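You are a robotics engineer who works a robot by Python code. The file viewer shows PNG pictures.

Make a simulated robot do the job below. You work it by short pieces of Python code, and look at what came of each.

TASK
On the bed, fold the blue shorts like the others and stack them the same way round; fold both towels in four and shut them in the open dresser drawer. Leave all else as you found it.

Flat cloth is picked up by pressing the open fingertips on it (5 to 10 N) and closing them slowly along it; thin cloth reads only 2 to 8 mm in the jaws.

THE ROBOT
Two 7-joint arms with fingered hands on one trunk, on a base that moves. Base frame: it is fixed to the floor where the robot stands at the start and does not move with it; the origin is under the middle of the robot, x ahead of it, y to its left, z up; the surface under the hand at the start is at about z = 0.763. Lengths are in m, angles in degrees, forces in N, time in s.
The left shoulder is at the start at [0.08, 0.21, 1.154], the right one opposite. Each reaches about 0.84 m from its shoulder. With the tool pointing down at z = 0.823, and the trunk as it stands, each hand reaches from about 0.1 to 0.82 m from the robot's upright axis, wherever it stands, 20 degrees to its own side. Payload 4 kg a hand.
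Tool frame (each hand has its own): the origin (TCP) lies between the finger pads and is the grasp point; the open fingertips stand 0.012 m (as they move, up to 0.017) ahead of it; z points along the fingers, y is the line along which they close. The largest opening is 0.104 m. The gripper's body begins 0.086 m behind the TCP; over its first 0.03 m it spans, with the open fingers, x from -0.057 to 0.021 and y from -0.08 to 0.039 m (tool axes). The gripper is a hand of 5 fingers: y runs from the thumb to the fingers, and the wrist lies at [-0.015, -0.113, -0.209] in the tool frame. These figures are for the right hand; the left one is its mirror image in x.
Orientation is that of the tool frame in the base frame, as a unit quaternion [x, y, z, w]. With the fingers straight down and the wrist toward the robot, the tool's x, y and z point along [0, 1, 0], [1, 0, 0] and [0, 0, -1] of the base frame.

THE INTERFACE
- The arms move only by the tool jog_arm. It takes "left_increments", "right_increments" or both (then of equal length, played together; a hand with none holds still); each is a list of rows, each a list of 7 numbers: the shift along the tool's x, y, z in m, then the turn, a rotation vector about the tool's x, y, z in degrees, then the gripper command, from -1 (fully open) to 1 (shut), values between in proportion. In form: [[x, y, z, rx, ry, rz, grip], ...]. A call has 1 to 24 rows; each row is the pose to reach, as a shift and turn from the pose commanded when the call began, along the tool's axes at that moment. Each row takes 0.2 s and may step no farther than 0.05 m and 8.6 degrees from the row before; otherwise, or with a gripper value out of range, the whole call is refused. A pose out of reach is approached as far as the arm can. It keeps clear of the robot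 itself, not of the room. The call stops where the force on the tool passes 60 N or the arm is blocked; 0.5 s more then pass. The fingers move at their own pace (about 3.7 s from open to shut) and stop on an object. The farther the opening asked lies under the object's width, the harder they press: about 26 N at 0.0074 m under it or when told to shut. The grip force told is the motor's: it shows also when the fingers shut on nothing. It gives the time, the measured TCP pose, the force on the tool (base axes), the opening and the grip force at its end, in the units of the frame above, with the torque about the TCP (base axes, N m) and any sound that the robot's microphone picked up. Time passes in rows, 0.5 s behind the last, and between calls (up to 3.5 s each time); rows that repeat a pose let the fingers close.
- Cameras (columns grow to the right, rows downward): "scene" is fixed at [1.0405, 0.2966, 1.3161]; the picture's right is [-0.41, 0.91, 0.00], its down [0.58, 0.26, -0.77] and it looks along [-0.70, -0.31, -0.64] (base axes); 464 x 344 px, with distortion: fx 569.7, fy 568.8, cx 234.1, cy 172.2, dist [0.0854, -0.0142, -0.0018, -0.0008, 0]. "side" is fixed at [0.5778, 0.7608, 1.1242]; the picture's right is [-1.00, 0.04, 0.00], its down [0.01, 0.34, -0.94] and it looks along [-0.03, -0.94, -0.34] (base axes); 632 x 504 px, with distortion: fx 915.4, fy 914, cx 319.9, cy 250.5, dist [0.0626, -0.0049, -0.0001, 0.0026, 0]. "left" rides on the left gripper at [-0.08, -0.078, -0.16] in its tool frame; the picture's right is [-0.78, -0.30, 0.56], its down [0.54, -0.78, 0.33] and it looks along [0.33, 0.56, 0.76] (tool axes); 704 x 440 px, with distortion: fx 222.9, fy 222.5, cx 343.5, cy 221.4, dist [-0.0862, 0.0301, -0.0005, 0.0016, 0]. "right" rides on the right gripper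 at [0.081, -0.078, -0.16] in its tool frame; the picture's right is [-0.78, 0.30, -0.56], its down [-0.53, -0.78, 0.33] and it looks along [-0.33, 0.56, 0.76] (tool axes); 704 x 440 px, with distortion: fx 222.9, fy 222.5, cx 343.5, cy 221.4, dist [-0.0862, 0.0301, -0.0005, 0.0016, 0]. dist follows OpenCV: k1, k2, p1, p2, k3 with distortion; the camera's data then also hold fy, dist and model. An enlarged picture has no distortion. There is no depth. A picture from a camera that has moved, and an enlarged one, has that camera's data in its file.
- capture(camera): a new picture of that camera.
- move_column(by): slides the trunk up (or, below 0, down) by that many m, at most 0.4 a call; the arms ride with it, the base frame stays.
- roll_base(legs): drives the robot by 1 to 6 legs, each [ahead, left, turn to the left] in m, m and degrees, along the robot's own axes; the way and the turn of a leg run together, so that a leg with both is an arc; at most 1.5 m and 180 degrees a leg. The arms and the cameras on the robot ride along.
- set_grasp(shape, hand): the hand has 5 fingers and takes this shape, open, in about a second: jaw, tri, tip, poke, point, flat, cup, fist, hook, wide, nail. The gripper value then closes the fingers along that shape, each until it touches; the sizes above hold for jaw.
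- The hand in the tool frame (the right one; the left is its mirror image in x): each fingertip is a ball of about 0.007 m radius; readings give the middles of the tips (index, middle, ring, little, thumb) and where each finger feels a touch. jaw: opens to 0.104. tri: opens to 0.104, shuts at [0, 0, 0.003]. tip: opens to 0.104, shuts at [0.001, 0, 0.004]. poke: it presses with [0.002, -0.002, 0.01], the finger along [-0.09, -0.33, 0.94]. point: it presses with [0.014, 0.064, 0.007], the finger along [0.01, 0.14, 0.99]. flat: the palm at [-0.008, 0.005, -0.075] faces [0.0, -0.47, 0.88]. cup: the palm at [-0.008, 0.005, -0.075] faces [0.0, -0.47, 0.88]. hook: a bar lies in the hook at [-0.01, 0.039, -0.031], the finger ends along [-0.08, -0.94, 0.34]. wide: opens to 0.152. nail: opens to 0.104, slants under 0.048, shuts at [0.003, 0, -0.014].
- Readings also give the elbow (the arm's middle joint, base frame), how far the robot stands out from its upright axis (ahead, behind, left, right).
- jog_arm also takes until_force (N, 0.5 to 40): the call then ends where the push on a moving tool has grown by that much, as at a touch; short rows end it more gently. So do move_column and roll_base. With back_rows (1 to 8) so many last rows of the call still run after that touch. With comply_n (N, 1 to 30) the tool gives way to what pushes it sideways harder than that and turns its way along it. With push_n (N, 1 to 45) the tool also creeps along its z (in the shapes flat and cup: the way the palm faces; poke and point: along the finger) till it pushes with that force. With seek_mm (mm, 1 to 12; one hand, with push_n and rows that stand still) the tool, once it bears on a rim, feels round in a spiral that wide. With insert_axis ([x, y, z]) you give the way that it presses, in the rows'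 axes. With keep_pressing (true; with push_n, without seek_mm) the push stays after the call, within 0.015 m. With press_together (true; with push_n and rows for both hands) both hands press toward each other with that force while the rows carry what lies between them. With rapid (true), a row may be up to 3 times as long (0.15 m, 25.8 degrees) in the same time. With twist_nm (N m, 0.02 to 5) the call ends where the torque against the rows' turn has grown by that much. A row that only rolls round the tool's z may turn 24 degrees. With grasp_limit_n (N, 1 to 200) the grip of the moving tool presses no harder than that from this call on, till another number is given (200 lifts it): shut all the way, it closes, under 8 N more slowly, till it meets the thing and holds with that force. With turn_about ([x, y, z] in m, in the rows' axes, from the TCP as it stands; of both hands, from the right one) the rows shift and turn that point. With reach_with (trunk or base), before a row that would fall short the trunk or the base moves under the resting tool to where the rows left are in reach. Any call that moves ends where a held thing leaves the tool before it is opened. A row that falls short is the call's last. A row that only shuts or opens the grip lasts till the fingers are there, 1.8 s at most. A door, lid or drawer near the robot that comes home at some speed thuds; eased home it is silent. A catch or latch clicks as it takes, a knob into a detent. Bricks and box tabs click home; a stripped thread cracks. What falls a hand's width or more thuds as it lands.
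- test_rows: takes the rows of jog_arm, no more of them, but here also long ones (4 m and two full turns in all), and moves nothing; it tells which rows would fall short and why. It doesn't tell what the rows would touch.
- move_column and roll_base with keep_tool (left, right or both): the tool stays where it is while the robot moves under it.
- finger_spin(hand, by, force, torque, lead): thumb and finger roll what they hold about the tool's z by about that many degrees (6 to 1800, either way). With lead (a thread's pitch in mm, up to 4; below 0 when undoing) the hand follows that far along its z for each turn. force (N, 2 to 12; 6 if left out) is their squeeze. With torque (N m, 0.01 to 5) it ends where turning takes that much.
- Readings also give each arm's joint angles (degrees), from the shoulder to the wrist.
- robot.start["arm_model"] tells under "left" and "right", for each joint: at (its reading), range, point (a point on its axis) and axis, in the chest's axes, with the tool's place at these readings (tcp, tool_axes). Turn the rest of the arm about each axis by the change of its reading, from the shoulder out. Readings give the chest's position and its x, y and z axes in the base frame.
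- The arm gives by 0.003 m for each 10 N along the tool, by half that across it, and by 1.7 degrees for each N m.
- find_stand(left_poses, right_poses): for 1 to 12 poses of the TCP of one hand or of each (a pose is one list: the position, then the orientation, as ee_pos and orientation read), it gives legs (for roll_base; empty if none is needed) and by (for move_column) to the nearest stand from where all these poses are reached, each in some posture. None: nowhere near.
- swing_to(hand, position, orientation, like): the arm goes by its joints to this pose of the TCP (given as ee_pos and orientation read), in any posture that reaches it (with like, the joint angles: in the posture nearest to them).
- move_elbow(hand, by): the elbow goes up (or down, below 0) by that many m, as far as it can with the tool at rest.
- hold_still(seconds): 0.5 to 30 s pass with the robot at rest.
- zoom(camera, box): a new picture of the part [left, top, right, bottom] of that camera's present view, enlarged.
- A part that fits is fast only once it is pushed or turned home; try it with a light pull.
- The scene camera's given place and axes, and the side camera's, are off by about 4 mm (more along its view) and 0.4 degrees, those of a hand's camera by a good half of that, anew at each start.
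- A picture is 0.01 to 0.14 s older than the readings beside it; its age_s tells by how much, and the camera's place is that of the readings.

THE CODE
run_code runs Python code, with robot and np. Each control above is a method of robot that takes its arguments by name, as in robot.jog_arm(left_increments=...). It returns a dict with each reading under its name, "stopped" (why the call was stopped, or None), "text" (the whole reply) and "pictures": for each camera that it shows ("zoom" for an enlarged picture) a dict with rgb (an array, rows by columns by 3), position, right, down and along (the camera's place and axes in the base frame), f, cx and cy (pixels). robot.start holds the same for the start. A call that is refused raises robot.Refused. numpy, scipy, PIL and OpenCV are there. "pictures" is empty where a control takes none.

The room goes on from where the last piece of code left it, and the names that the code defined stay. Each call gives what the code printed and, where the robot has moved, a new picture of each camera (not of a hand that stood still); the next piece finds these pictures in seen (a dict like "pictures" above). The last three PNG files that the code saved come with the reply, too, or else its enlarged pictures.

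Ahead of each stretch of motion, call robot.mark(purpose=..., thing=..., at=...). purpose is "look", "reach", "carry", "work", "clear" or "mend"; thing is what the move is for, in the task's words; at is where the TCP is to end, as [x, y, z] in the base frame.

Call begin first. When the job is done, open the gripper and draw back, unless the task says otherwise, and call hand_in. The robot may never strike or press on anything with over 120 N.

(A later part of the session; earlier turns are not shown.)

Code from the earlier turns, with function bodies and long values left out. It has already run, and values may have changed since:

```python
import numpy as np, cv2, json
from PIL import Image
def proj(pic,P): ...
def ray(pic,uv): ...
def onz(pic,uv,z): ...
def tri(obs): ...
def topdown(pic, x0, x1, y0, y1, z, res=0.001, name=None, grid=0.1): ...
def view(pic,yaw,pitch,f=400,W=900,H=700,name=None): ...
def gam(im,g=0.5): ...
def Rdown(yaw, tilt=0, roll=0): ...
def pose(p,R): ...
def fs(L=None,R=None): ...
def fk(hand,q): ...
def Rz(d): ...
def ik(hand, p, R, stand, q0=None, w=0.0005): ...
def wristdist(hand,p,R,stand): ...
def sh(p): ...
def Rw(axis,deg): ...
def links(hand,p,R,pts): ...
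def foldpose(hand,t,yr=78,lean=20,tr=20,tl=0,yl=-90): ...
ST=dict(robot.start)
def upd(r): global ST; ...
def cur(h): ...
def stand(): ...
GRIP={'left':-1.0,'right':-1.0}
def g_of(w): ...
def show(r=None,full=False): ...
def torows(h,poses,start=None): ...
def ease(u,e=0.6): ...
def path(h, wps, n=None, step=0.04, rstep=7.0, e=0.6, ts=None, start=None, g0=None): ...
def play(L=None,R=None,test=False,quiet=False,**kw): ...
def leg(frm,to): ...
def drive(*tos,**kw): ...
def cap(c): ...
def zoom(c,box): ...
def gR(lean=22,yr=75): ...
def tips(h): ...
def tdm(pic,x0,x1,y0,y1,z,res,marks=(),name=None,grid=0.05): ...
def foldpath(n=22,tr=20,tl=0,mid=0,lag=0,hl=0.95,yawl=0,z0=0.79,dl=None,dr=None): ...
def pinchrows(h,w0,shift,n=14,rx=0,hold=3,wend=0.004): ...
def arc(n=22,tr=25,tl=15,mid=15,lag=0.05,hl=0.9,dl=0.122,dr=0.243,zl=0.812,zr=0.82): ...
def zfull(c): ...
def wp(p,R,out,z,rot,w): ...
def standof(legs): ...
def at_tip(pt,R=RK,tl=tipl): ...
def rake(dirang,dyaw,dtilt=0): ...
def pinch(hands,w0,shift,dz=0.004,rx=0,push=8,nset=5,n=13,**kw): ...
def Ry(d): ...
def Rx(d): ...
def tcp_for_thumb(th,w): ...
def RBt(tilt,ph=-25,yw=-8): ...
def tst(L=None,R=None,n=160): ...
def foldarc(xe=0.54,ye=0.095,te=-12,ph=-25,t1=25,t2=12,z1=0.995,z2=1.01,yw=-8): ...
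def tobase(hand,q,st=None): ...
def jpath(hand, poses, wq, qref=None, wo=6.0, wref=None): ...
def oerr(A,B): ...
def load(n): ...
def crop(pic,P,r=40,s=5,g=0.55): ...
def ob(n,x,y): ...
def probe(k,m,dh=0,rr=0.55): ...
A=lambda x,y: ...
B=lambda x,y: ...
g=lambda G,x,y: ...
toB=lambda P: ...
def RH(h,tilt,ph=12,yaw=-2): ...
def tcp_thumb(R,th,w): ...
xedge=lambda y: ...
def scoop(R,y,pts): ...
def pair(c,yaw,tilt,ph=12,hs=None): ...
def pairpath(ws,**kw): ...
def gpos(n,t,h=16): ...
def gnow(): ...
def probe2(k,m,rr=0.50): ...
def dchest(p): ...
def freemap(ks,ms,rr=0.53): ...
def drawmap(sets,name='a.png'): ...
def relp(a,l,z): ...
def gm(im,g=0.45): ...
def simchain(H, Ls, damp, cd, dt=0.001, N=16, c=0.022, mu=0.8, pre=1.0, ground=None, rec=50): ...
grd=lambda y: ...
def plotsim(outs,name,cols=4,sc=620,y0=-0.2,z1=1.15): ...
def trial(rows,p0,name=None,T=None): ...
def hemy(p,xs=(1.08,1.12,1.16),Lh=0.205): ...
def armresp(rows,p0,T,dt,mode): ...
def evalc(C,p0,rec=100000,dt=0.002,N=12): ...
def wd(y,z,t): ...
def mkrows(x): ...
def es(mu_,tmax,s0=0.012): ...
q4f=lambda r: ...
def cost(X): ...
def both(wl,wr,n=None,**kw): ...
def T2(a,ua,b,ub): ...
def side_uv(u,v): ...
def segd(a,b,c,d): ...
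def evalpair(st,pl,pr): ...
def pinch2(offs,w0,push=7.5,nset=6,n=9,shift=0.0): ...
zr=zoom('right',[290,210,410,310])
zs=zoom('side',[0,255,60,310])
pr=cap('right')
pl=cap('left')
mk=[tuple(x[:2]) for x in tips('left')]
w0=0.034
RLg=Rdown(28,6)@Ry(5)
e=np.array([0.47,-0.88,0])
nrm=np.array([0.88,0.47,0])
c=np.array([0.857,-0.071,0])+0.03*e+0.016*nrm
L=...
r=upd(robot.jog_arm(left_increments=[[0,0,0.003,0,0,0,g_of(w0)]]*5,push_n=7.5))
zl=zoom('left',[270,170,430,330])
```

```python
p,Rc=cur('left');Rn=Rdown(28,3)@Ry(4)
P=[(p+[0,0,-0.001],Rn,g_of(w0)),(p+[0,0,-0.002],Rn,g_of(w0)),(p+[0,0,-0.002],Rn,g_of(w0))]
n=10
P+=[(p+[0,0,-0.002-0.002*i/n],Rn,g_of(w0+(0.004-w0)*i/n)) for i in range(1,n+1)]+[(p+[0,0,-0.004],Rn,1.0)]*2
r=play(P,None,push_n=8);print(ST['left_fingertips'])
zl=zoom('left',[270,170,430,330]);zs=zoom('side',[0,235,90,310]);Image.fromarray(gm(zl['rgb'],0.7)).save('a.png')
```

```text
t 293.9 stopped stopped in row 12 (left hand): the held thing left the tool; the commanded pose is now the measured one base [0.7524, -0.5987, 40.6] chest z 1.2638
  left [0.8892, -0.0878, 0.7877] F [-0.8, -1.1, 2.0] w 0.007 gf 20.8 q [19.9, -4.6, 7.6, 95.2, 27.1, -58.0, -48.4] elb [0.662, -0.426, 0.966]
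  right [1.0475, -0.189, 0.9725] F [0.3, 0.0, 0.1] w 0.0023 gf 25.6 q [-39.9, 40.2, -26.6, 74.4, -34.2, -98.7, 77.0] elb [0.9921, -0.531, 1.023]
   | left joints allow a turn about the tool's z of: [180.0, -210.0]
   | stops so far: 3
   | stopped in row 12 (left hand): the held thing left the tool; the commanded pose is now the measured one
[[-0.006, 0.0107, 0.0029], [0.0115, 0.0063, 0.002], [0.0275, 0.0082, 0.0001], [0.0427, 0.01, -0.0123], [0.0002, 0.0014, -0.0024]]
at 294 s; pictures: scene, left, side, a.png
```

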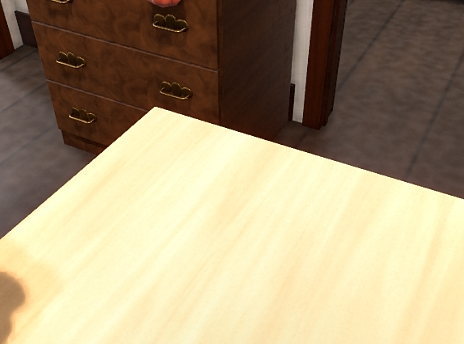

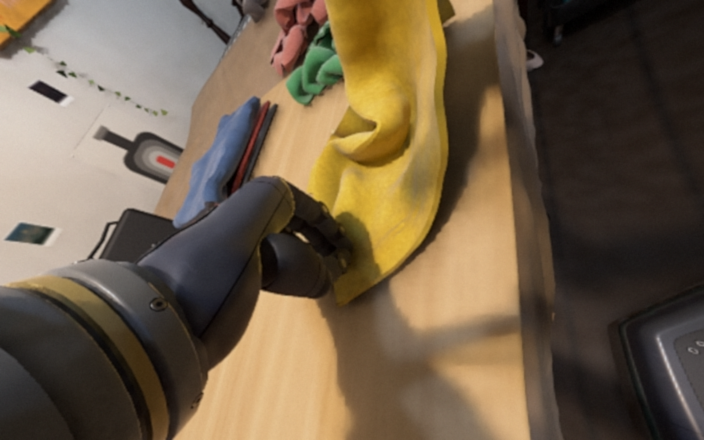

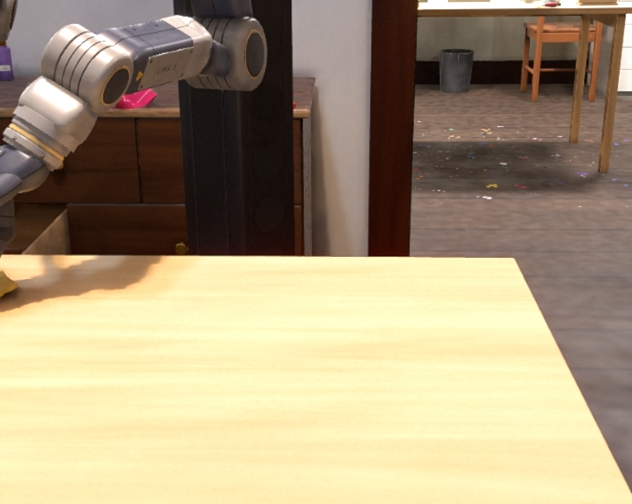

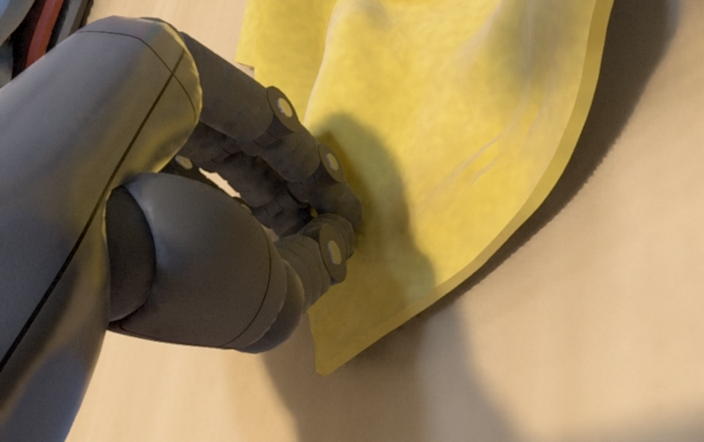

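```python
pl=cap('left');pr=cap('right');zs=zoom('side',[0,245,75,305]);zr=zoom('right',[0,230,340,440]);zl=zoom('left',[300,100,500,320])
Image.fromarray(np.hstack([zl['rgb'],zr['rgb']])).save('a.png');Image.fromarray(zs['rgb']).save('b.png')
```

```text
at 294 s; pictures: a.png, b.png
```

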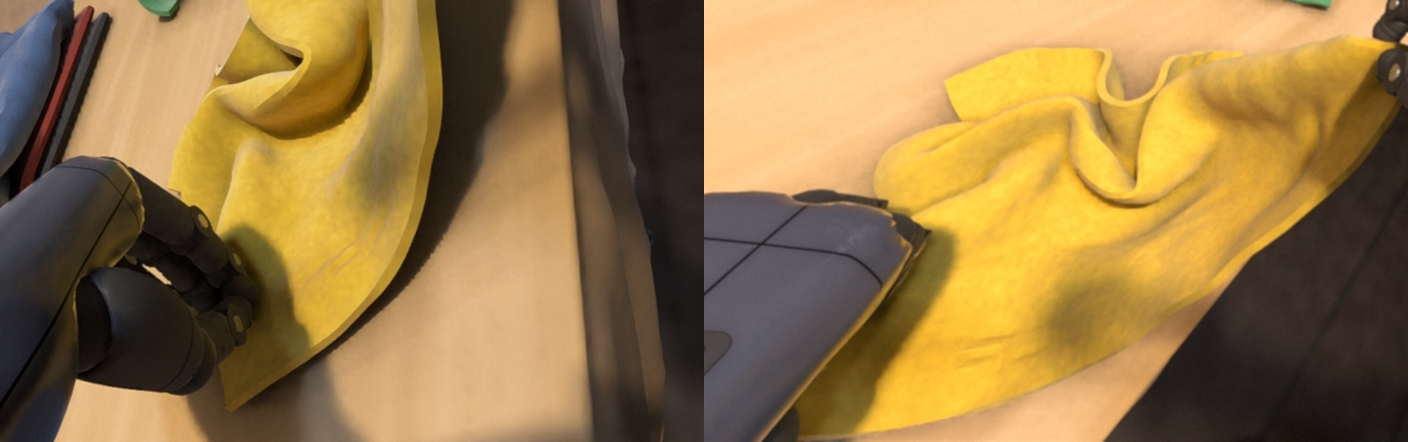

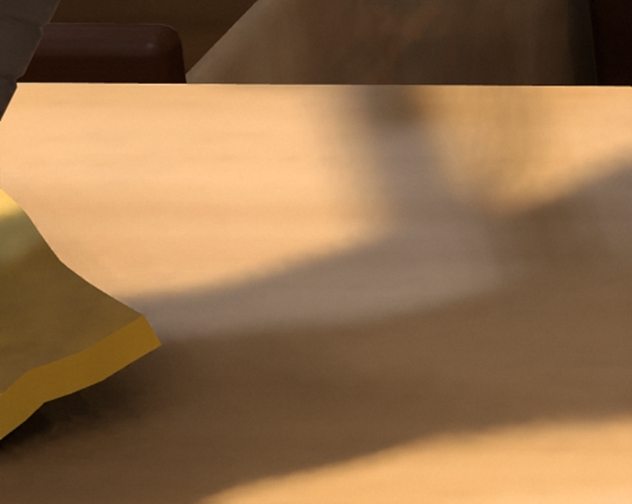

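```python
def curve3(pa,A,pb,B):
    B=np.array(B,float);s=np.linspace(0,len(B)-1,400);Bd=np.stack([np.interp(s,np.arange(len(B)),B[:,k]) for k in (0,1)],1);out=[]
    for a in A:
        d=ray(pa,a)[0];ts=np.linspace(0.03,0.6,1141);P=pa['position']+ts[:,None]*d;uv=proj(pb,P)
        D=np.linalg.norm(uv[:,None]-Bd[None],axis=2).min(1);D[P[:,2]<0.76]=1e9;i=D.argmin();out.append((*P[i],D[i]))
    return np.round(out,3)
A=[(226,403),(270,372),(320,337),(360,303),(390,262),(412,205),(425,140),(426,60),(418,5)]
B=[(100,440),(130,440),(200,428),(290,405),(350,382),(430,335),(470,305),(510,278),(560,235),(620,195),(665,135),(700,95)]
E=curve3(zl,A,zr,B);print(E);print('corner',tri([(zl,(226,405)),(zs,(147,317))]))
pts=np.vstack([E[:,:3],cur('right')[0]+[0.003,-0.015,0.005]]);print(np.linalg.norm(np.diff(pts,axis=0),axis=1).sum())
```

```text
[[ 8.54000e-01 -9.60000e-02  8.03000e-01  1.46003e+02]
 [ 8.67000e-01 -1.10000e-01  7.95000e-01  3.77840e+01]
 [ 8.80000e-01 -1.32000e-01  7.98000e-01  2.83000e-01]
 [ 8.93000e-01 -1.47000e-01  7.97000e-01  4.68000e-01]
 [ 9.04000e-01 -1.60000e-01  8.03000e-01  3.73000e-01]
 [ 9.18000e-01 -1.71000e-01  8.15000e-01  5.49000e-01]
 [ 9.32000e-01 -1.79000e-01  8.26000e-01  5.44000e-01]
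 [ 9.45000e-01 -1.85000e-01  8.44000e-01  4.65000e-01]
 [ 9.51000e-01 -1.87000e-01  8.56000e-01  4.94000e-01]]
corner (array([ 0.84906546, -0.08577518,  0.78941344]), array([0.0042, 0.0042]))
0.3198869827381262
at 294 s; pictures: none, as the robot has not moved
```

```python
GRIP['left']=g_of(0.007)
p,Rc=cur('left');F0=p+Rc@np.array([0,0.0105,0.003]);print(F0)
def tcp_fing(R,f,w): return np.array(f)-R@np.array([0,w/2+0.007,0.003])
Rn=Rdown(28,2.5)@Ry(4)
ws=[0.012,0.018,0.024,0.03,0.036,0.042,0.045,0.045]
P=[(tcp_fing(Rn,F0+[0,0,-0.0005],w-0.003 if i<7 else w),Rn,g_of(w)) for i,w in enumerate(ws)]
robot.mark(purpose='mend',thing='yellow towel',at=[float(x) for x in P[-1][0]])
r=play(P,None);print(np.round(tips('left'),3))
zl=zoom('left',[270,170,430,330]);zs=zoom('side',[0,230,100,310]);Image.fromarray(gm(zl['rgb'],0.7)).save('a.png');Image.fromarray(gm(zs['rgb'],0.7)).save('b.png')
```

```text
[ 0.89853384 -0.08260455  0.78543355]
t 296.1 stopped None base [0.7524, -0.5987, 40.6] chest z 1.2639
  left [0.8729, -0.0957, 0.7871] F [1.8, 2.0, 3.6] w 0.0284 gf 6.4 q [20.5, -6.8, 8.5, 97.5, 26.8, -59.3, -49.5] elb [0.657, -0.436, 0.968]
  right [1.048, -0.1889, 0.9723] F [-0.4, -0.2, -0.1] w 0.0023 gf 26.2 q [-39.9, 40.2, -26.6, 74.4, -34.2, -98.7, 77.0] elb [0.9921, -0.531, 1.023]
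   | left joints allow a turn about the tool's z of: [190.0, -220.0]
   | stops so far: 3
[[ 0.891 -0.093  0.785]
 [ 0.886 -0.076  0.788]
 [ 0.879 -0.062  0.79 ]
 [ 0.874 -0.049  0.803]
 [ 0.871 -0.098  0.79 ]]
at 296 s; pictures: scene, left, side, a.png, b.png
```

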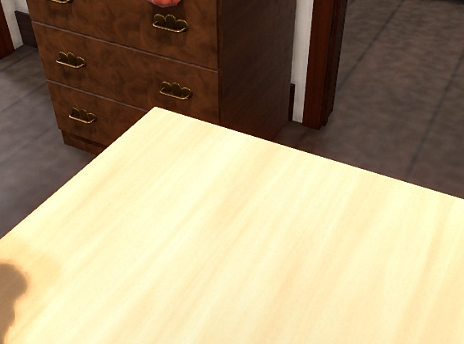

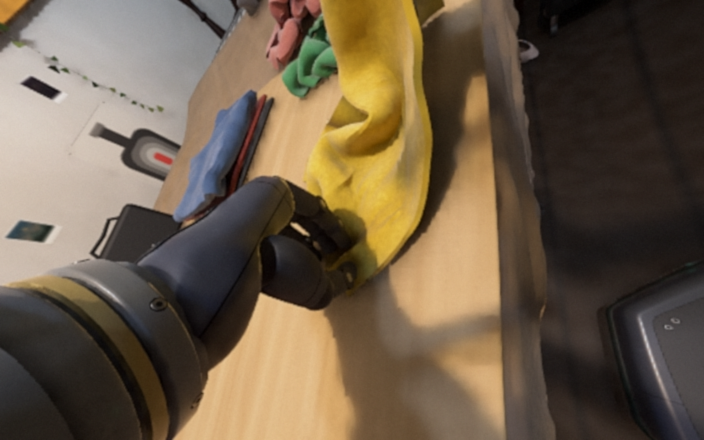

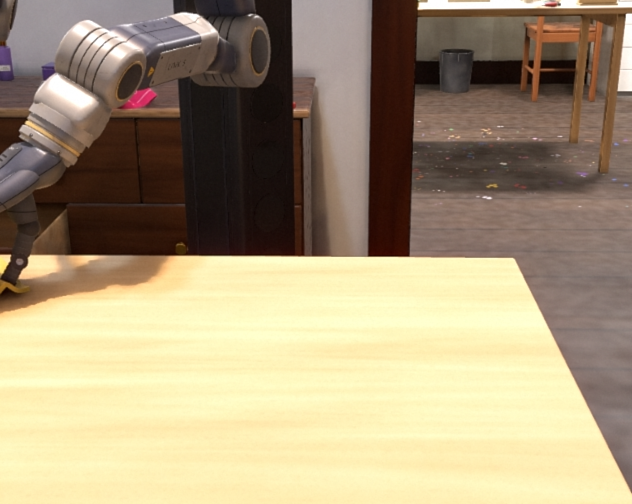

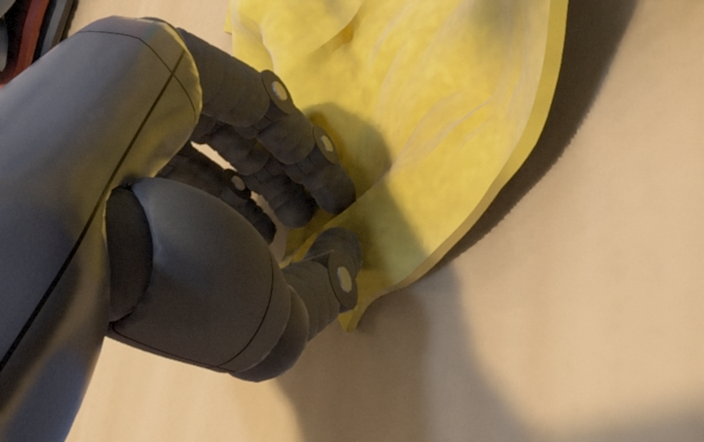

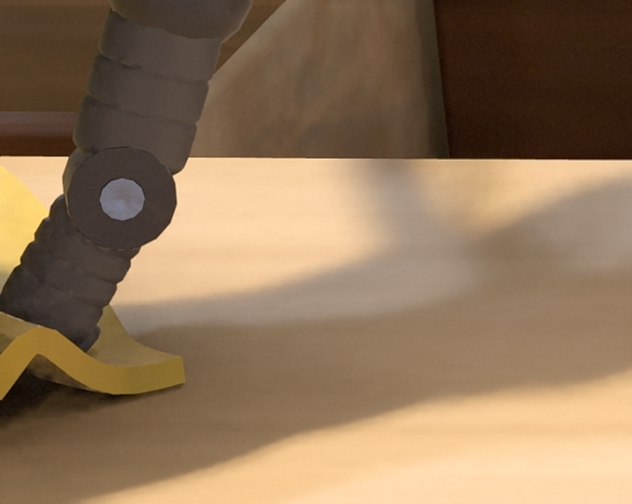

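```python
RLs=Rdown(35,38)@Ry(-10)
L,R=both([((0.872,-0.096,0.812),None,g_of(0.04)),((0.83,-0.13,0.835),RLs,g_of(0.055))],[((1.04,-0.185,0.985),None,1.0),((0.99,-0.17,1.05),RH('right',22,6,17),None)],n=9,ts=[1,3])
t=tst(L,R,300);print(t)
if 'every row' in t:
    robot.mark(purpose='mend',thing='yellow towel',at=[0.83,-0.13,0.835]);r=play(L,R)
    zl=zoom('left',[300,60,560,330]);zr=zoom('right',[60,220,380,440]);Image.fromarray(np.hstack([zl['rgb'],zr['rgb']])).save('a.png')
```

```text
every row is in reach
t 299.4 stopped None base [0.7525, -0.5987, 40.6] chest z 1.264
  left [0.8287, -0.1305, 0.8333] F [-0.8, 0.0, 0.8] w 0.0538 gf 0.1 q [32.1, -20.6, 22.7, 92.8, 89.1, -66.3, -93.2] elb [0.651, -0.506, 0.99]
  right [0.9911, -0.1715, 1.0503] F [-1.2, 0.2, -0.2] w 0.0023 gf 25.0 q [-48.8, 50.1, -29.3, 70.8, -39.2, -108.0, 77.8] elb [0.966, -0.488, 1.058]
   | left joints allow a turn about the tool's z of: [80.0, -10.0]
   | right joints allow a turn about the tool's z of: [80.0, -230.0]
   | stops so far: 3
at 300 s; pictures: scene, right, left, side, a.png
```

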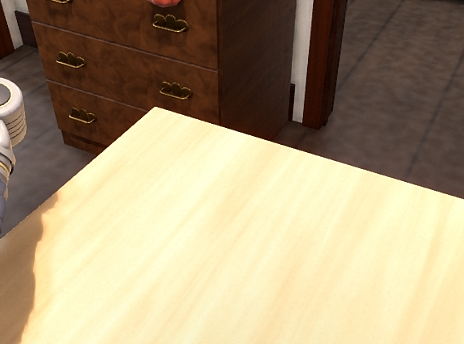

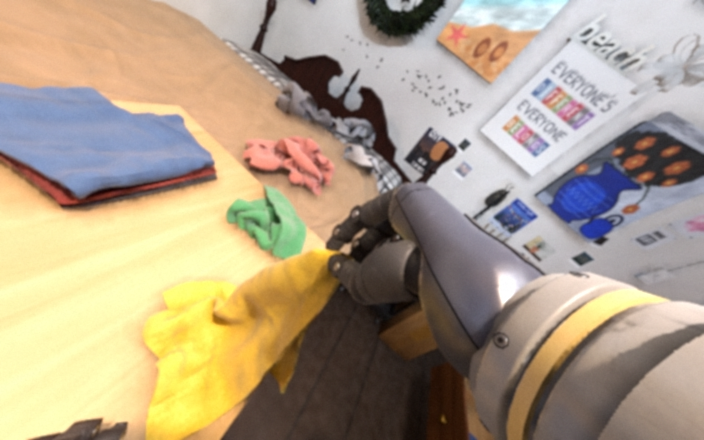

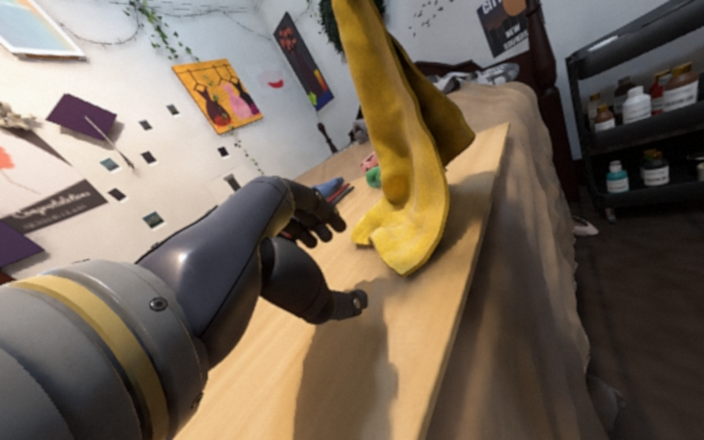

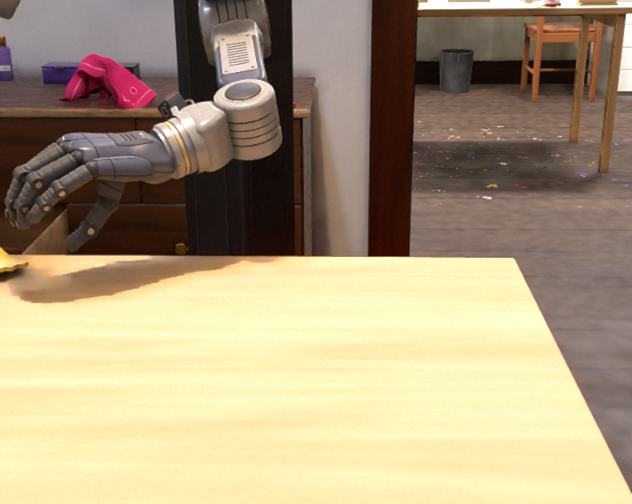

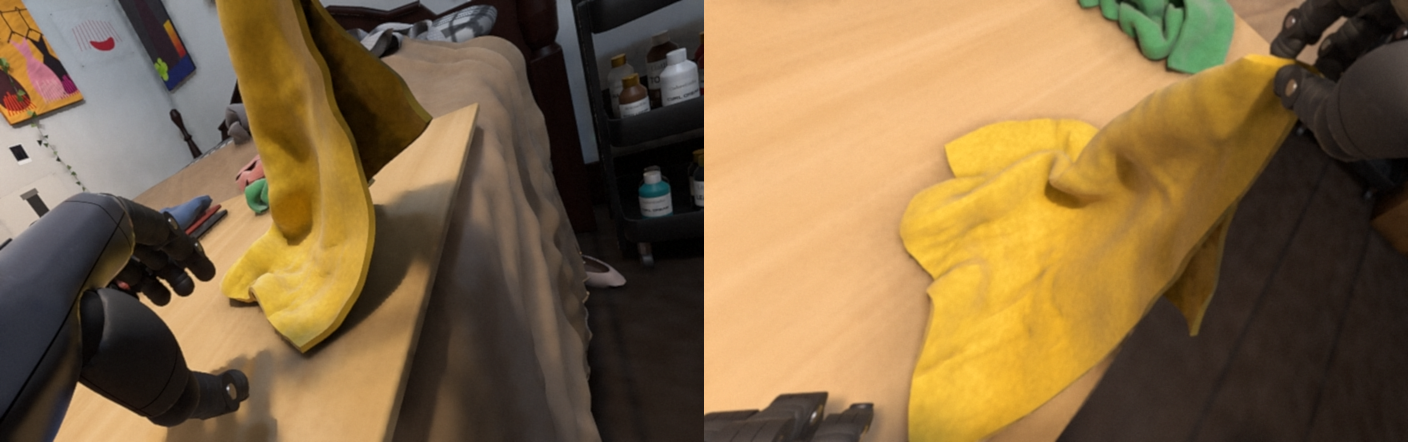

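```python
zs=zoom('side',[0,225,90,300]);pl=cap('left');pr=cap('right');zl2=zoom('left',[340,190,480,300]);zr2=zoom('right',[110,330,300,440])
Image.fromarray(np.hstack([zl2['rgb'],zr2['rgb']])).save('a.png');Image.fromarray(zs['rgb']).save('b.png')
print('Y2',tri([(zl,(433,120)),(zr,(1196-704,335))]),'Y4',tri([(zl,(222,290)),(zr,(946-704,145))]))
```

```text
Y2 (array([ 0.95960203, -0.23497054,  0.86636215]), array([0.0004, 0.0004])) Y4 (array([ 0.97637316, -0.00242901,  0.7722984 ]), array([0.0098, 0.0098]))
at 300 s; pictures: a.png, b.png
```

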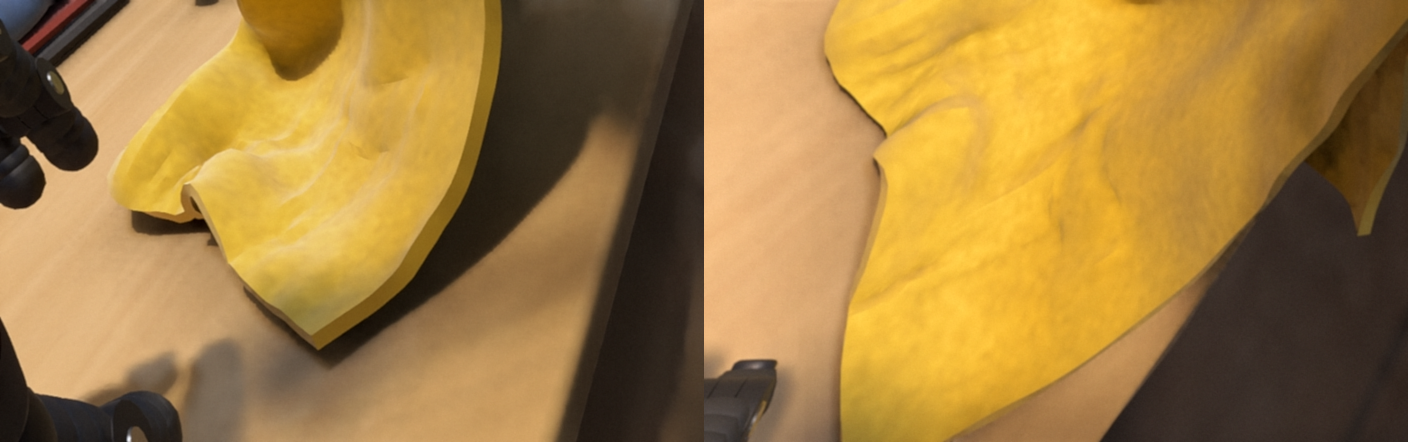

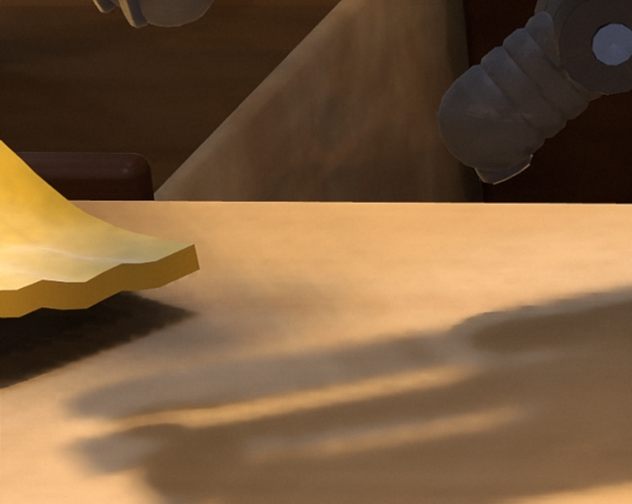

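```python
print('Y3',tri([(zl2,(314,340)),(zs,(196,256))]))
A=[(314,340),(350,318),(400,275),(440,215),(470,140),(488,60)]
B=[(245,440),(330,395),(420,332),(510,262),(580,185),(650,95),(700,30)]
print(curve3(zl2,A,zr2,B))
A=[(270,308),(228,258),(190,195)];B=[(137,440),(138,380),(145,310),(165,245),(180,185),(172,155)]
print(curve3(zl2,A,zr2,B))
print(np.round(tips('left'),3)); print('thumb check',tri([(zs,(478,122)),(pl,(360,298))]))
```

```text
Y3 (array([ 0.85432969, -0.15221418,  0.78707171]), array([0.0034, 0.0034]))
[[ 8.71000e-01 -1.40000e-01  7.75000e-01  1.07454e+02]
 [ 8.74000e-01 -1.52000e-01  7.80000e-01  6.50290e+01]
 [ 8.78000e-01 -1.68000e-01  7.90000e-01  4.53100e+00]
 [ 8.90000e-01 -1.78000e-01  7.98000e-01  8.40000e-02]
 [ 9.04000e-01 -1.86000e-01  8.09000e-01  6.94000e-01]
 [ 9.18000e-01 -1.93000e-01  8.23000e-01  6.47000e-01]]
[[ 0.887 -0.118  0.773  1.963]
 [ 0.918 -0.084  0.769  3.301]
 [ 0.912 -0.09   0.801  3.562]]
[[ 0.857 -0.118  0.853]
 [ 0.847 -0.105  0.849]
 [ 0.838 -0.09   0.851]
 [ 0.825 -0.079  0.859]
 [ 0.809 -0.146  0.81 ]]
thumb check (array([ 0.80637022, -0.14393578,  0.81097166]), array([0.0028, 0.0028]))
at 300 s; pictures: none, as the robot has not moved
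```

```python
RLs=Rdown(50,46)@Ry(-10);print(np.round(RLs,2))
nrm=Rz(52)@[1,0,0];Pe=np.array([0.884,-0.173,0.0])
th=lambda d,z: Pe+d*nrm+[0,0,z]
L=path('left',[(tcp_thumb(RLs,th(-0.03,0.791),0.045),RLs,g_of(0.045)),(tcp_thumb(RLs,th(-0.008,0.7855),0.04),None,g_of(0.04)),(tcp_thumb(RLs,th(0.010,0.7855),0.036),None,g_of(0.036))],n=9,ts=[3,4.5,6])
t=tst(L,None,300);print(t);o_,Q=jpath('left',L,[.002]*7);print(np.round(Q[[0,4,-1]]))
if 'every row' in t:
    robot.mark(purpose='mend',thing='yellow towel',at=[float(x) for x in L[-1][0]]);r=play(L,None);print(np.round(tips('left'),3))
    zl=zoom('left',[280,170,440,330]);zs=zoom('side',[0,205,120,305]);Image.fromarray(gm(zl['rgb'],0.7)).save('a.png');Image.fromarray(gm(zs['rgb'],0.7)).save('b.png')
```

```text
[[-0.67  0.45  0.59]
 [ 0.73  0.53  0.43]
 [-0.12  0.72 -0.68]]
every row is in reach
[[  34.  -24.   19.   94.   92.  -62.  -97.]
 [  51.  -35.   -3.   90.  112.  -51. -125.]
 [  52.  -30.   -8.   86.  112.  -47. -124.]]
t 304.1 stopped None base [0.7525, -0.5987, 40.6] chest z 1.2637
  left [0.8991, -0.1531, 0.8057] F [-0.9, 0.3, 0.8] w 0.036 gf 0.0 q [20.4, -29.5, 3.3, 86.5, 138.2, -33.9, -137.6] elb [0.601, -0.531, 1.012]
  right [0.9908, -0.1714, 1.0497] F [0.3, -0.9, -1.6] w 0.0023 gf 26.0 q [-48.9, 50.1, -29.3, 70.7, -39.1, -108.0, 77.9] elb [0.966, -0.488, 1.058]
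   | left joints allow a turn about the tool's z of: [260.0, 0.0]
   | stops so far: 3
[[ 0.916 -0.142  0.821]
 [ 0.905 -0.13   0.819]
 [ 0.892 -0.121  0.82 ]
 [ 0.876 -0.113  0.829]
 [ 0.889 -0.166  0.785]]
at 305 s; pictures: scene, left, side, a.png, b.png
```

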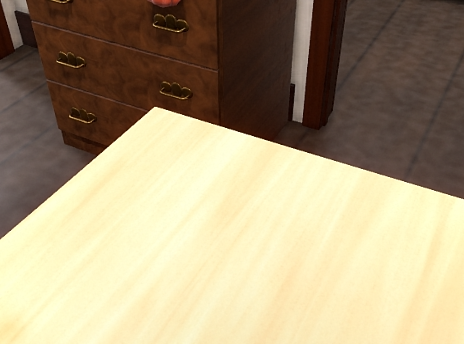

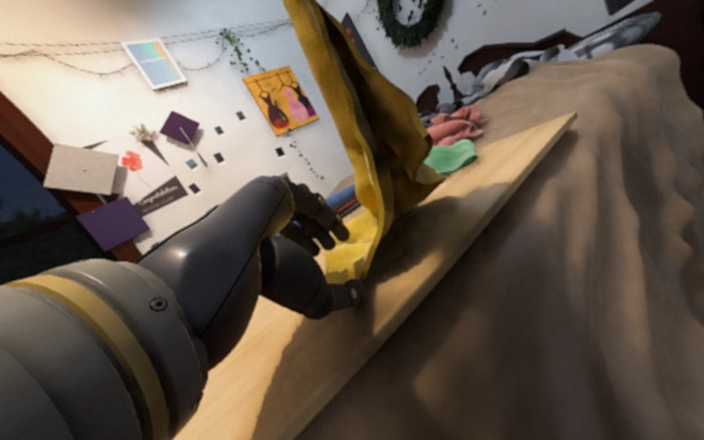

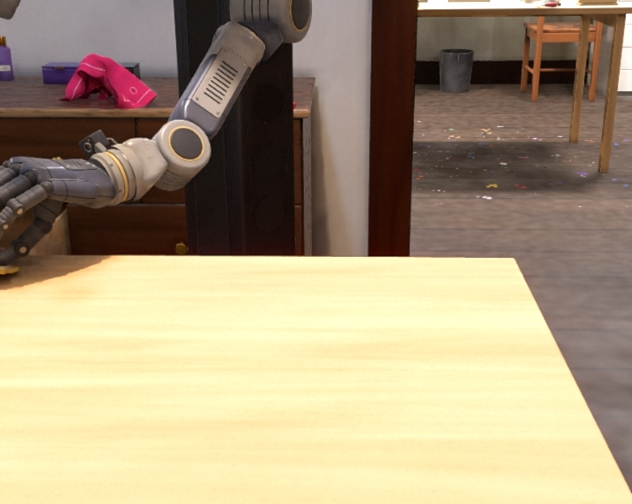

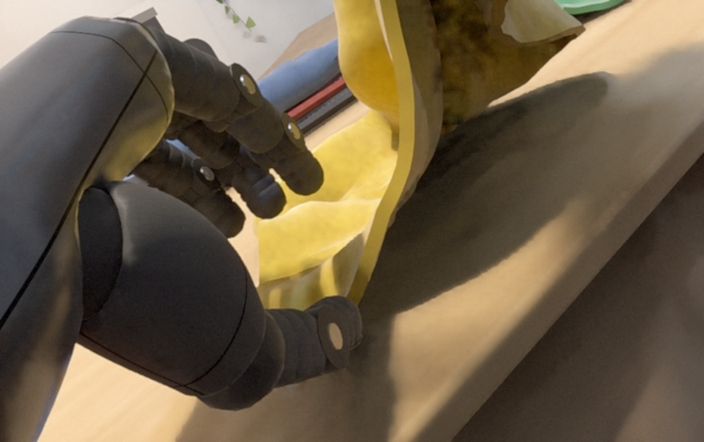

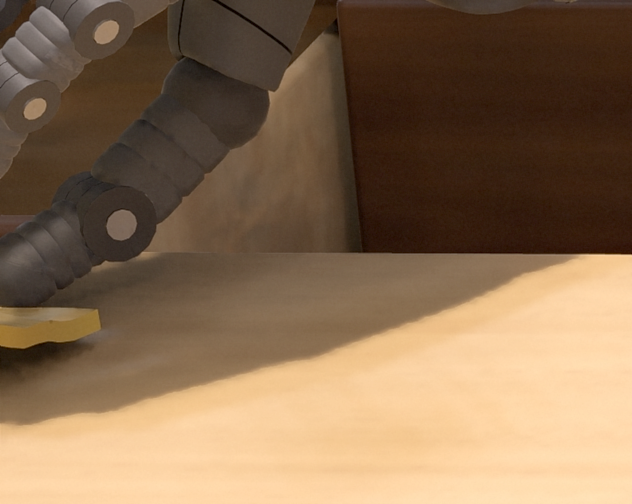

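```python
pl=cap('left');pr=cap('right');zr2=zoom('right',[100,310,320,440]);zl2=zoom('left',[320,190,420,320])
a=gm(zl2['rgb'],0.6).copy();b=zr2['rgb'].copy()
for im,p in ((a,zl2),(b,zr2)):
    for t in tips('left'):
        u,v=proj(p,t[None])[0];cv2.circle(im,(int(u),int(v)),int(0.007*p['f']/np.linalg.norm(t-p['position'])),(255,0,0),1)
Image.fromarray(np.hstack([a,b])).save('a.png');print(proj(zs,tips('left')[4][None]),pl['position'])
```

```text
[[-12.82350665 270.14584032]] [ 0.8237 -0.3225  0.8683]
at 305 s; pictures: a.png
```

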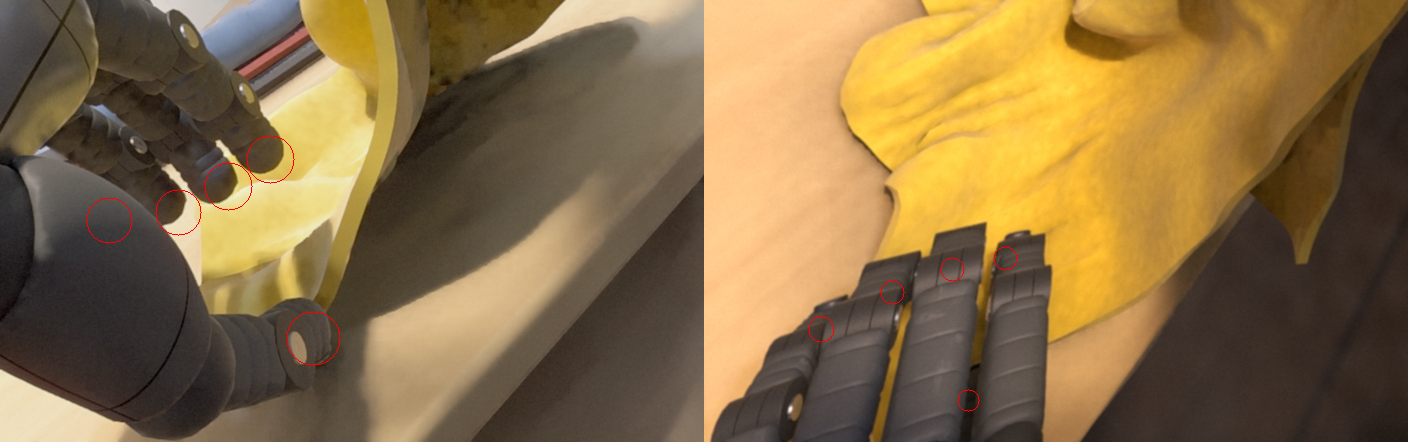

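```python
A=[(322,305),(340,255),(362,200),(380,145),(386,90),(380,20)];B=[(270,365),(348,342),(420,308),(480,262),(545,195),(620,100),(700,10)]
print(curve3(zl2,A,zr2,B))
R=path('right',[((0.965,-0.165,1.095),RH('right',30,6,17),1.0)],n=4)
t=tst(None,R,300);print(t)
if 'every row' in t:
    robot.mark(purpose='mend',thing='yellow towel',at=[0.965,-0.165,1.095]);r=play(None,R)
    pl=cap('left');pr=cap('right');zl2=zoom('left',[300,170,440,320]);zs=zoom('side',[0,205,120,305]);zr2=zoom('right',[100,310,320,440])
    Image.fromarray(np.hstack([gm(zl2['rgb'],0.6),zr2['rgb']])).save('a.png');Image.fromarray(gm(zs['rgb'],0.7)).save('b.png')
```

```text
[[ 0.897 -0.161  0.788  0.554]
 [ 0.905 -0.17   0.798  0.529]
 [ 0.913 -0.178  0.809  0.423]
 [ 0.921 -0.185  0.819  0.521]
 [ 0.926 -0.189  0.83   0.203]
 [ 0.933 -0.192  0.844  0.589]]
every row is in reach
t 306.5 stopped None base [0.7525, -0.5987, 40.6] chest z 1.2637
  left [0.8994, -0.1529, 0.805] F [-0.8, -0.4, -0.1] w 0.0358 gf 0.1 q [20.5, -29.3, 3.2, 86.3, 138.2, -33.9, -137.8] elb [0.602, -0.531, 1.012]
  right [0.9645, -0.1655, 1.0952] F [0.9, -0.2, 0.1] w 0.0023 gf 25.8 q [-53.2, 55.3, -33.1, 66.7, -44.7, -111.7, 77.9] elb [0.949, -0.47, 1.079]
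   | right joints allow a turn about the tool's z of: [60.0, -220.0]
   | stops so far: 3
at 307 s; pictures: scene, right, side, a.png, b.png
```

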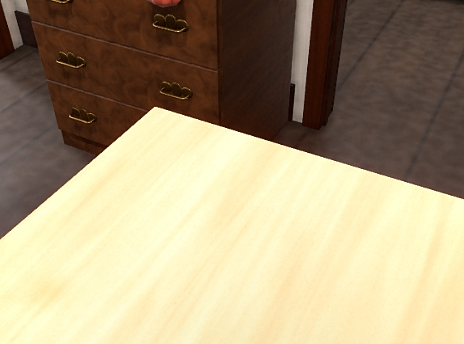

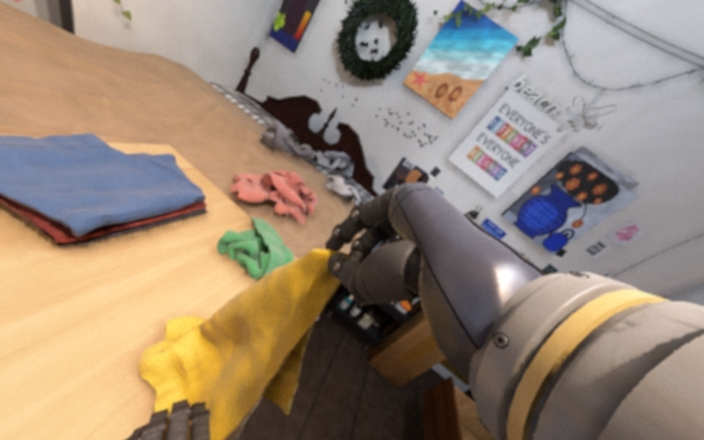

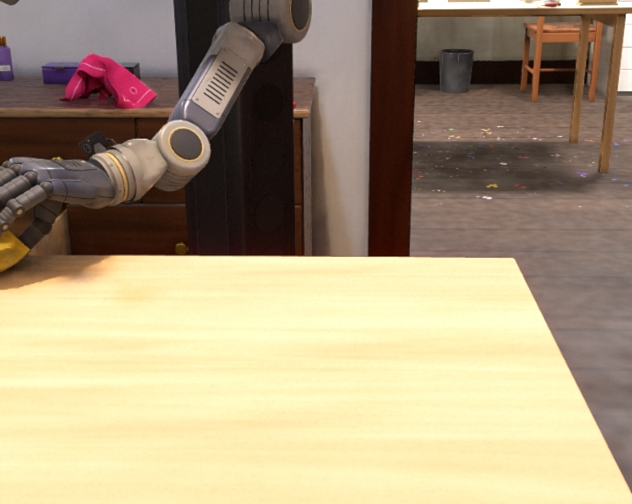

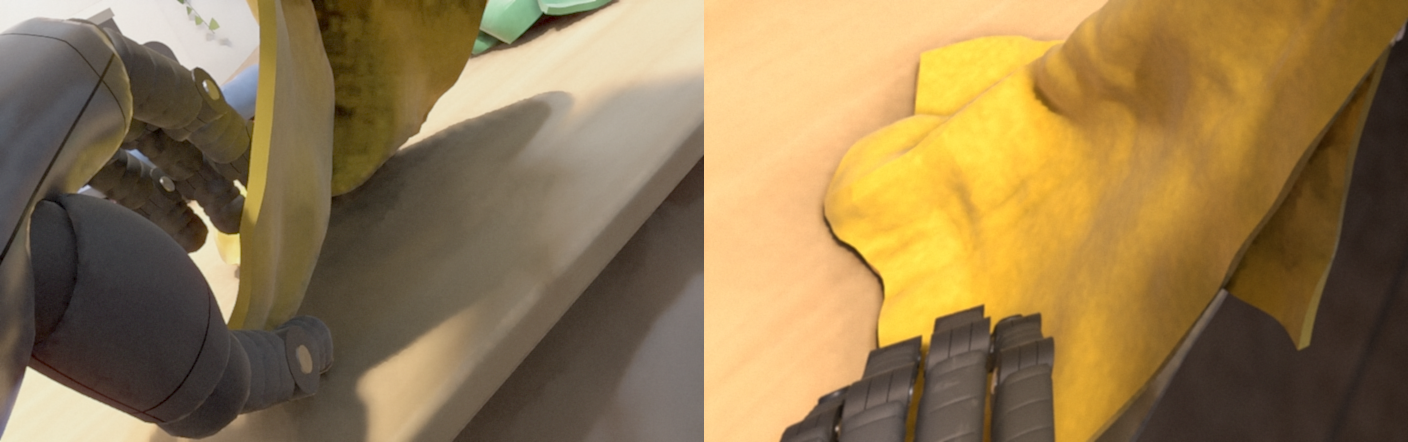

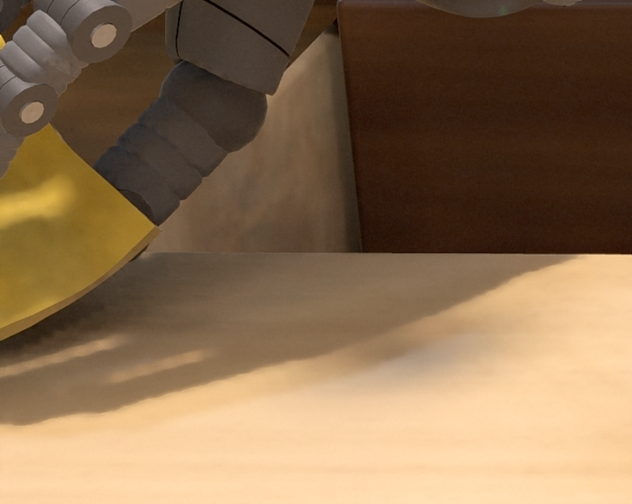

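```python
A=[(233,322),(243,250),(256,170),(264,80),(268,10)];B=[(330,500),(392,440),(450,372),(520,280),(600,155),(700,25)]
E=curve3(zl2,A,zr2,B);print(E)
p,Rc=cur('left');print(np.round((E[:,:3]-p)@Rc,3))
d=ray(zs,(158,230))[0]
for y in (-0.15,-0.165,-0.18):
    c=zs['position']+d*(y-zs['position'][1])/d[1];print(np.round(c,3),np.round((c-p)@Rc,3),proj(zl2,c[None]))
```

```text
[[  0.872  -0.169   0.809 118.973]
 [  0.881  -0.177   0.825  50.76 ]
 [  0.891  -0.186   0.842   0.484]
 [  0.903  -0.19    0.859   0.49 ]
 [  0.913  -0.192   0.873   0.219]]
[[ 0.006 -0.018 -0.026]
 [-0.008 -0.007 -0.035]
 [-0.023  0.005 -0.045]
 [-0.036  0.021 -0.051]
 [-0.046  0.035 -0.055]]
[ 0.848 -0.15   0.799] [ 0.038 -0.026 -0.025] [[155.92232942 401.94615916]]
[ 0.852 -0.165  0.794] [ 0.024 -0.036 -0.026] [[200.46082904 419.13370249]]
[ 0.856 -0.18   0.789] [ 0.011 -0.045 -0.026] [[250.89658032 438.59701328]]
at 307 s; pictures: none, as the robot has not moved
```

```python
p,Rc=cur('left')
P=[(p+[0,0,0.001*i],Rc,g_of(w)) for i,w in enumerate([0.03,0.024,0.018,0.012,0.006])]+[(p+[0,0,0.005],Rc,1.0)]*3
robot.mark(purpose='mend',thing='yellow towel',at=[float(x) for x in P[-1][0]])
r=play(P,None);print(ST['left_fingertips'])
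zl2=zoom('left',[280,170,440,330]);Image.fromarray(gm(zl2['rgb'],0.6)).save('a.png')
print(np.linalg.norm(cur('left')[0]-cur('right')[0]))
```

```text
t 310.8 stopped None base [0.7525, -0.5987, 40.6] chest z 1.2637
  left [0.8994, -0.1532, 0.8104] F [-0.9, -0.5, -0.5] w 0.0038 gf 26.2 q [20.3, -29.9, 3.3, 87.7, 137.8, -33.2, -137.0] elb [0.6, -0.532, 1.014]
  right [0.9647, -0.1654, 1.0949] F [1.0, -0.2, 0.1] w 0.0023 gf 25.6 q [-53.1, 55.2, -33.1, 66.7, -44.7, -111.6, 77.9] elb [0.949, -0.47, 1.079]
   | left_mean force: [-1.08, -0.41, -0.55]
   | right_mean force: [0.94, -0.11, 0.12]
   | left joints allow a turn about the tool's z of: [260.0, 0.0]
   | stops so far: 3
[[-0.0064, 0.0088, 0.004], [0.0118, 0.0068, 0.0028], [0.0272, 0.0054, 0.0004], [0.0424, 0.0074, -0.0123], [-0.0005, -0.0052, 0.0004]]
0.2921526655705883
at 311 s; pictures: scene, left, side, a.png
```

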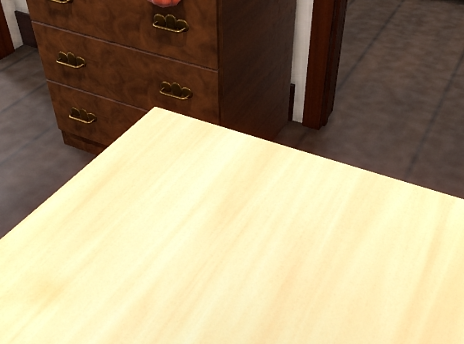

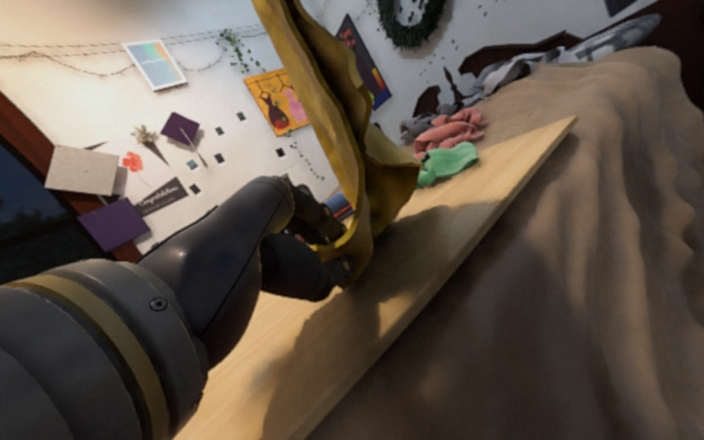

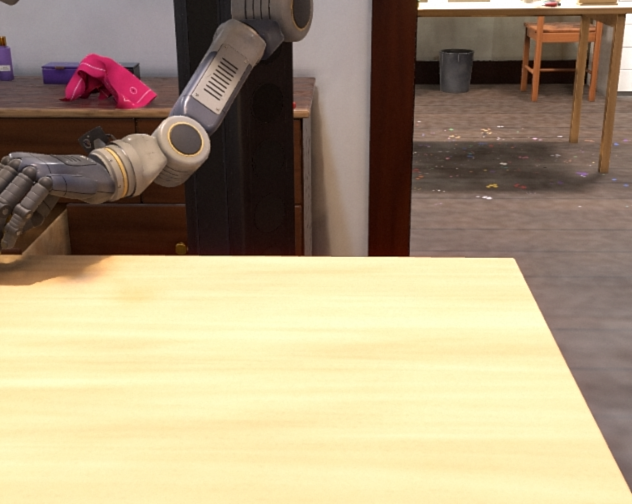

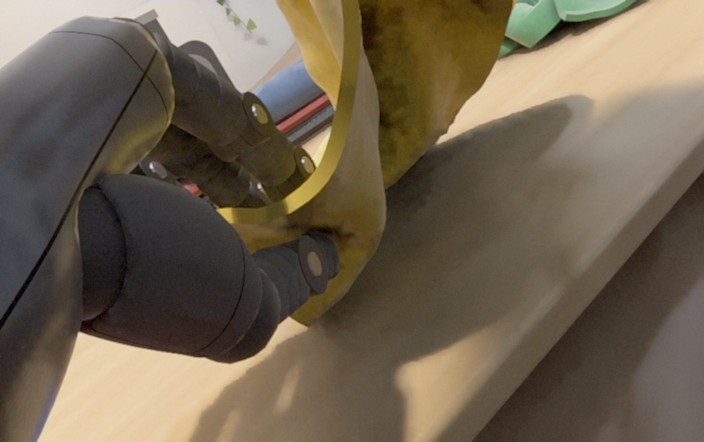

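```python
def Rzt(z,thumb):
    z=np.array(z,float);z/=np.linalg.norm(z);y=-np.array(thumb,float);y-=z*(y@z);y/=np.linalg.norm(y);return np.stack([np.cross(y,z),y,z],1)
def RRt(hd,fw,ln=0.5,deficit=25):
    # right hand rolled over: thumb forward; fw = forward lean of the fingers, ln = lean toward the left hand
    return Rz(hd)@Rzt([fw,ln,-0.8],[np.cos(np.radians(deficit)),np.sin(np.radians(deficit)),0])
st=(0.42,-0.62,86.5,1.264)
for nm,y,z,fw,tl in [('hang',-0.12,1.04,0.45,25),('laid',-0.22,0.9,0.5,30),('end',-0.11,0.80,0.2,0)]:
    for df in (25,45):
        Rr=RRt(86.5,fw,0.45,df)
        q,e,a,P=ik('right',(0.62,y,z),Rr,st,q0=np.array([-10,30,-20,80,0,-80,140.]))
        ql,el,al,Pl=ik('left',(0.345,y,z),RH('left',tl,0,86.5),st,q0=np.array([0,30,-10,80,0,-70,0.]))
        print(nm,df,np.round(q),round(e,3),round(a,1),np.round(P[5],2),'cam',np.round(np.array((0.62,y,z))+Rr@[0.081,-0.078,-0.16],2),np.round(ql),round(el,3))
```

```text
hang 25 [  35.   61.  -49.   76.   68. -115.  172.] 0.03 12.9 [ 0.72 -0.11  1.25] cam [ 0.75 -0.1   1.19] [ -7.  10. -15. 122. -19. -74.  19.] 0.0
hang 45 [  35.   64.  -59.   90.   61. -115.  172.] 0.007 3.1 [ 0.65 -0.16  1.27] cam [ 0.71 -0.1   1.21] [ -7.  10. -15. 122. -19. -74.  19.] 0.0
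laid 25 [  48.   21.  -53.  103.   34. -115.  172.] 0.005 2.3 [ 0.68 -0.25  1.12] cam [ 0.75 -0.21  1.05] [  4. -32. -25. 116. -53. -27.  44.] 0.0
laid 45 [  40.   15.  -50.  110.   12. -115.  150.] 0.0 0.0 [ 0.63 -0.27  1.13] cam [ 0.7  -0.2   1.08] [  4. -32. -25. 116. -53. -27.  44.] 0.0
end 25 [   3.   44.   -2.   40.   15. -107.  152.] 0.0 0.0 [ 0.68 -0.06  1.03] cam [ 0.75 -0.05  0.93] [ -5.   9. -13.  85. -10. -59.  20.] 0.0
end 45 [   2.   38.   -9.   53.   10. -104.  139.] 0.0 0.0 [ 0.65 -0.09  1.04] cam [ 0.71 -0.04  0.96] [ -5.   9. -13.  85. -10. -59.  20.] 0.0
at 311 s; pictures: none, as the robot has not moved
```

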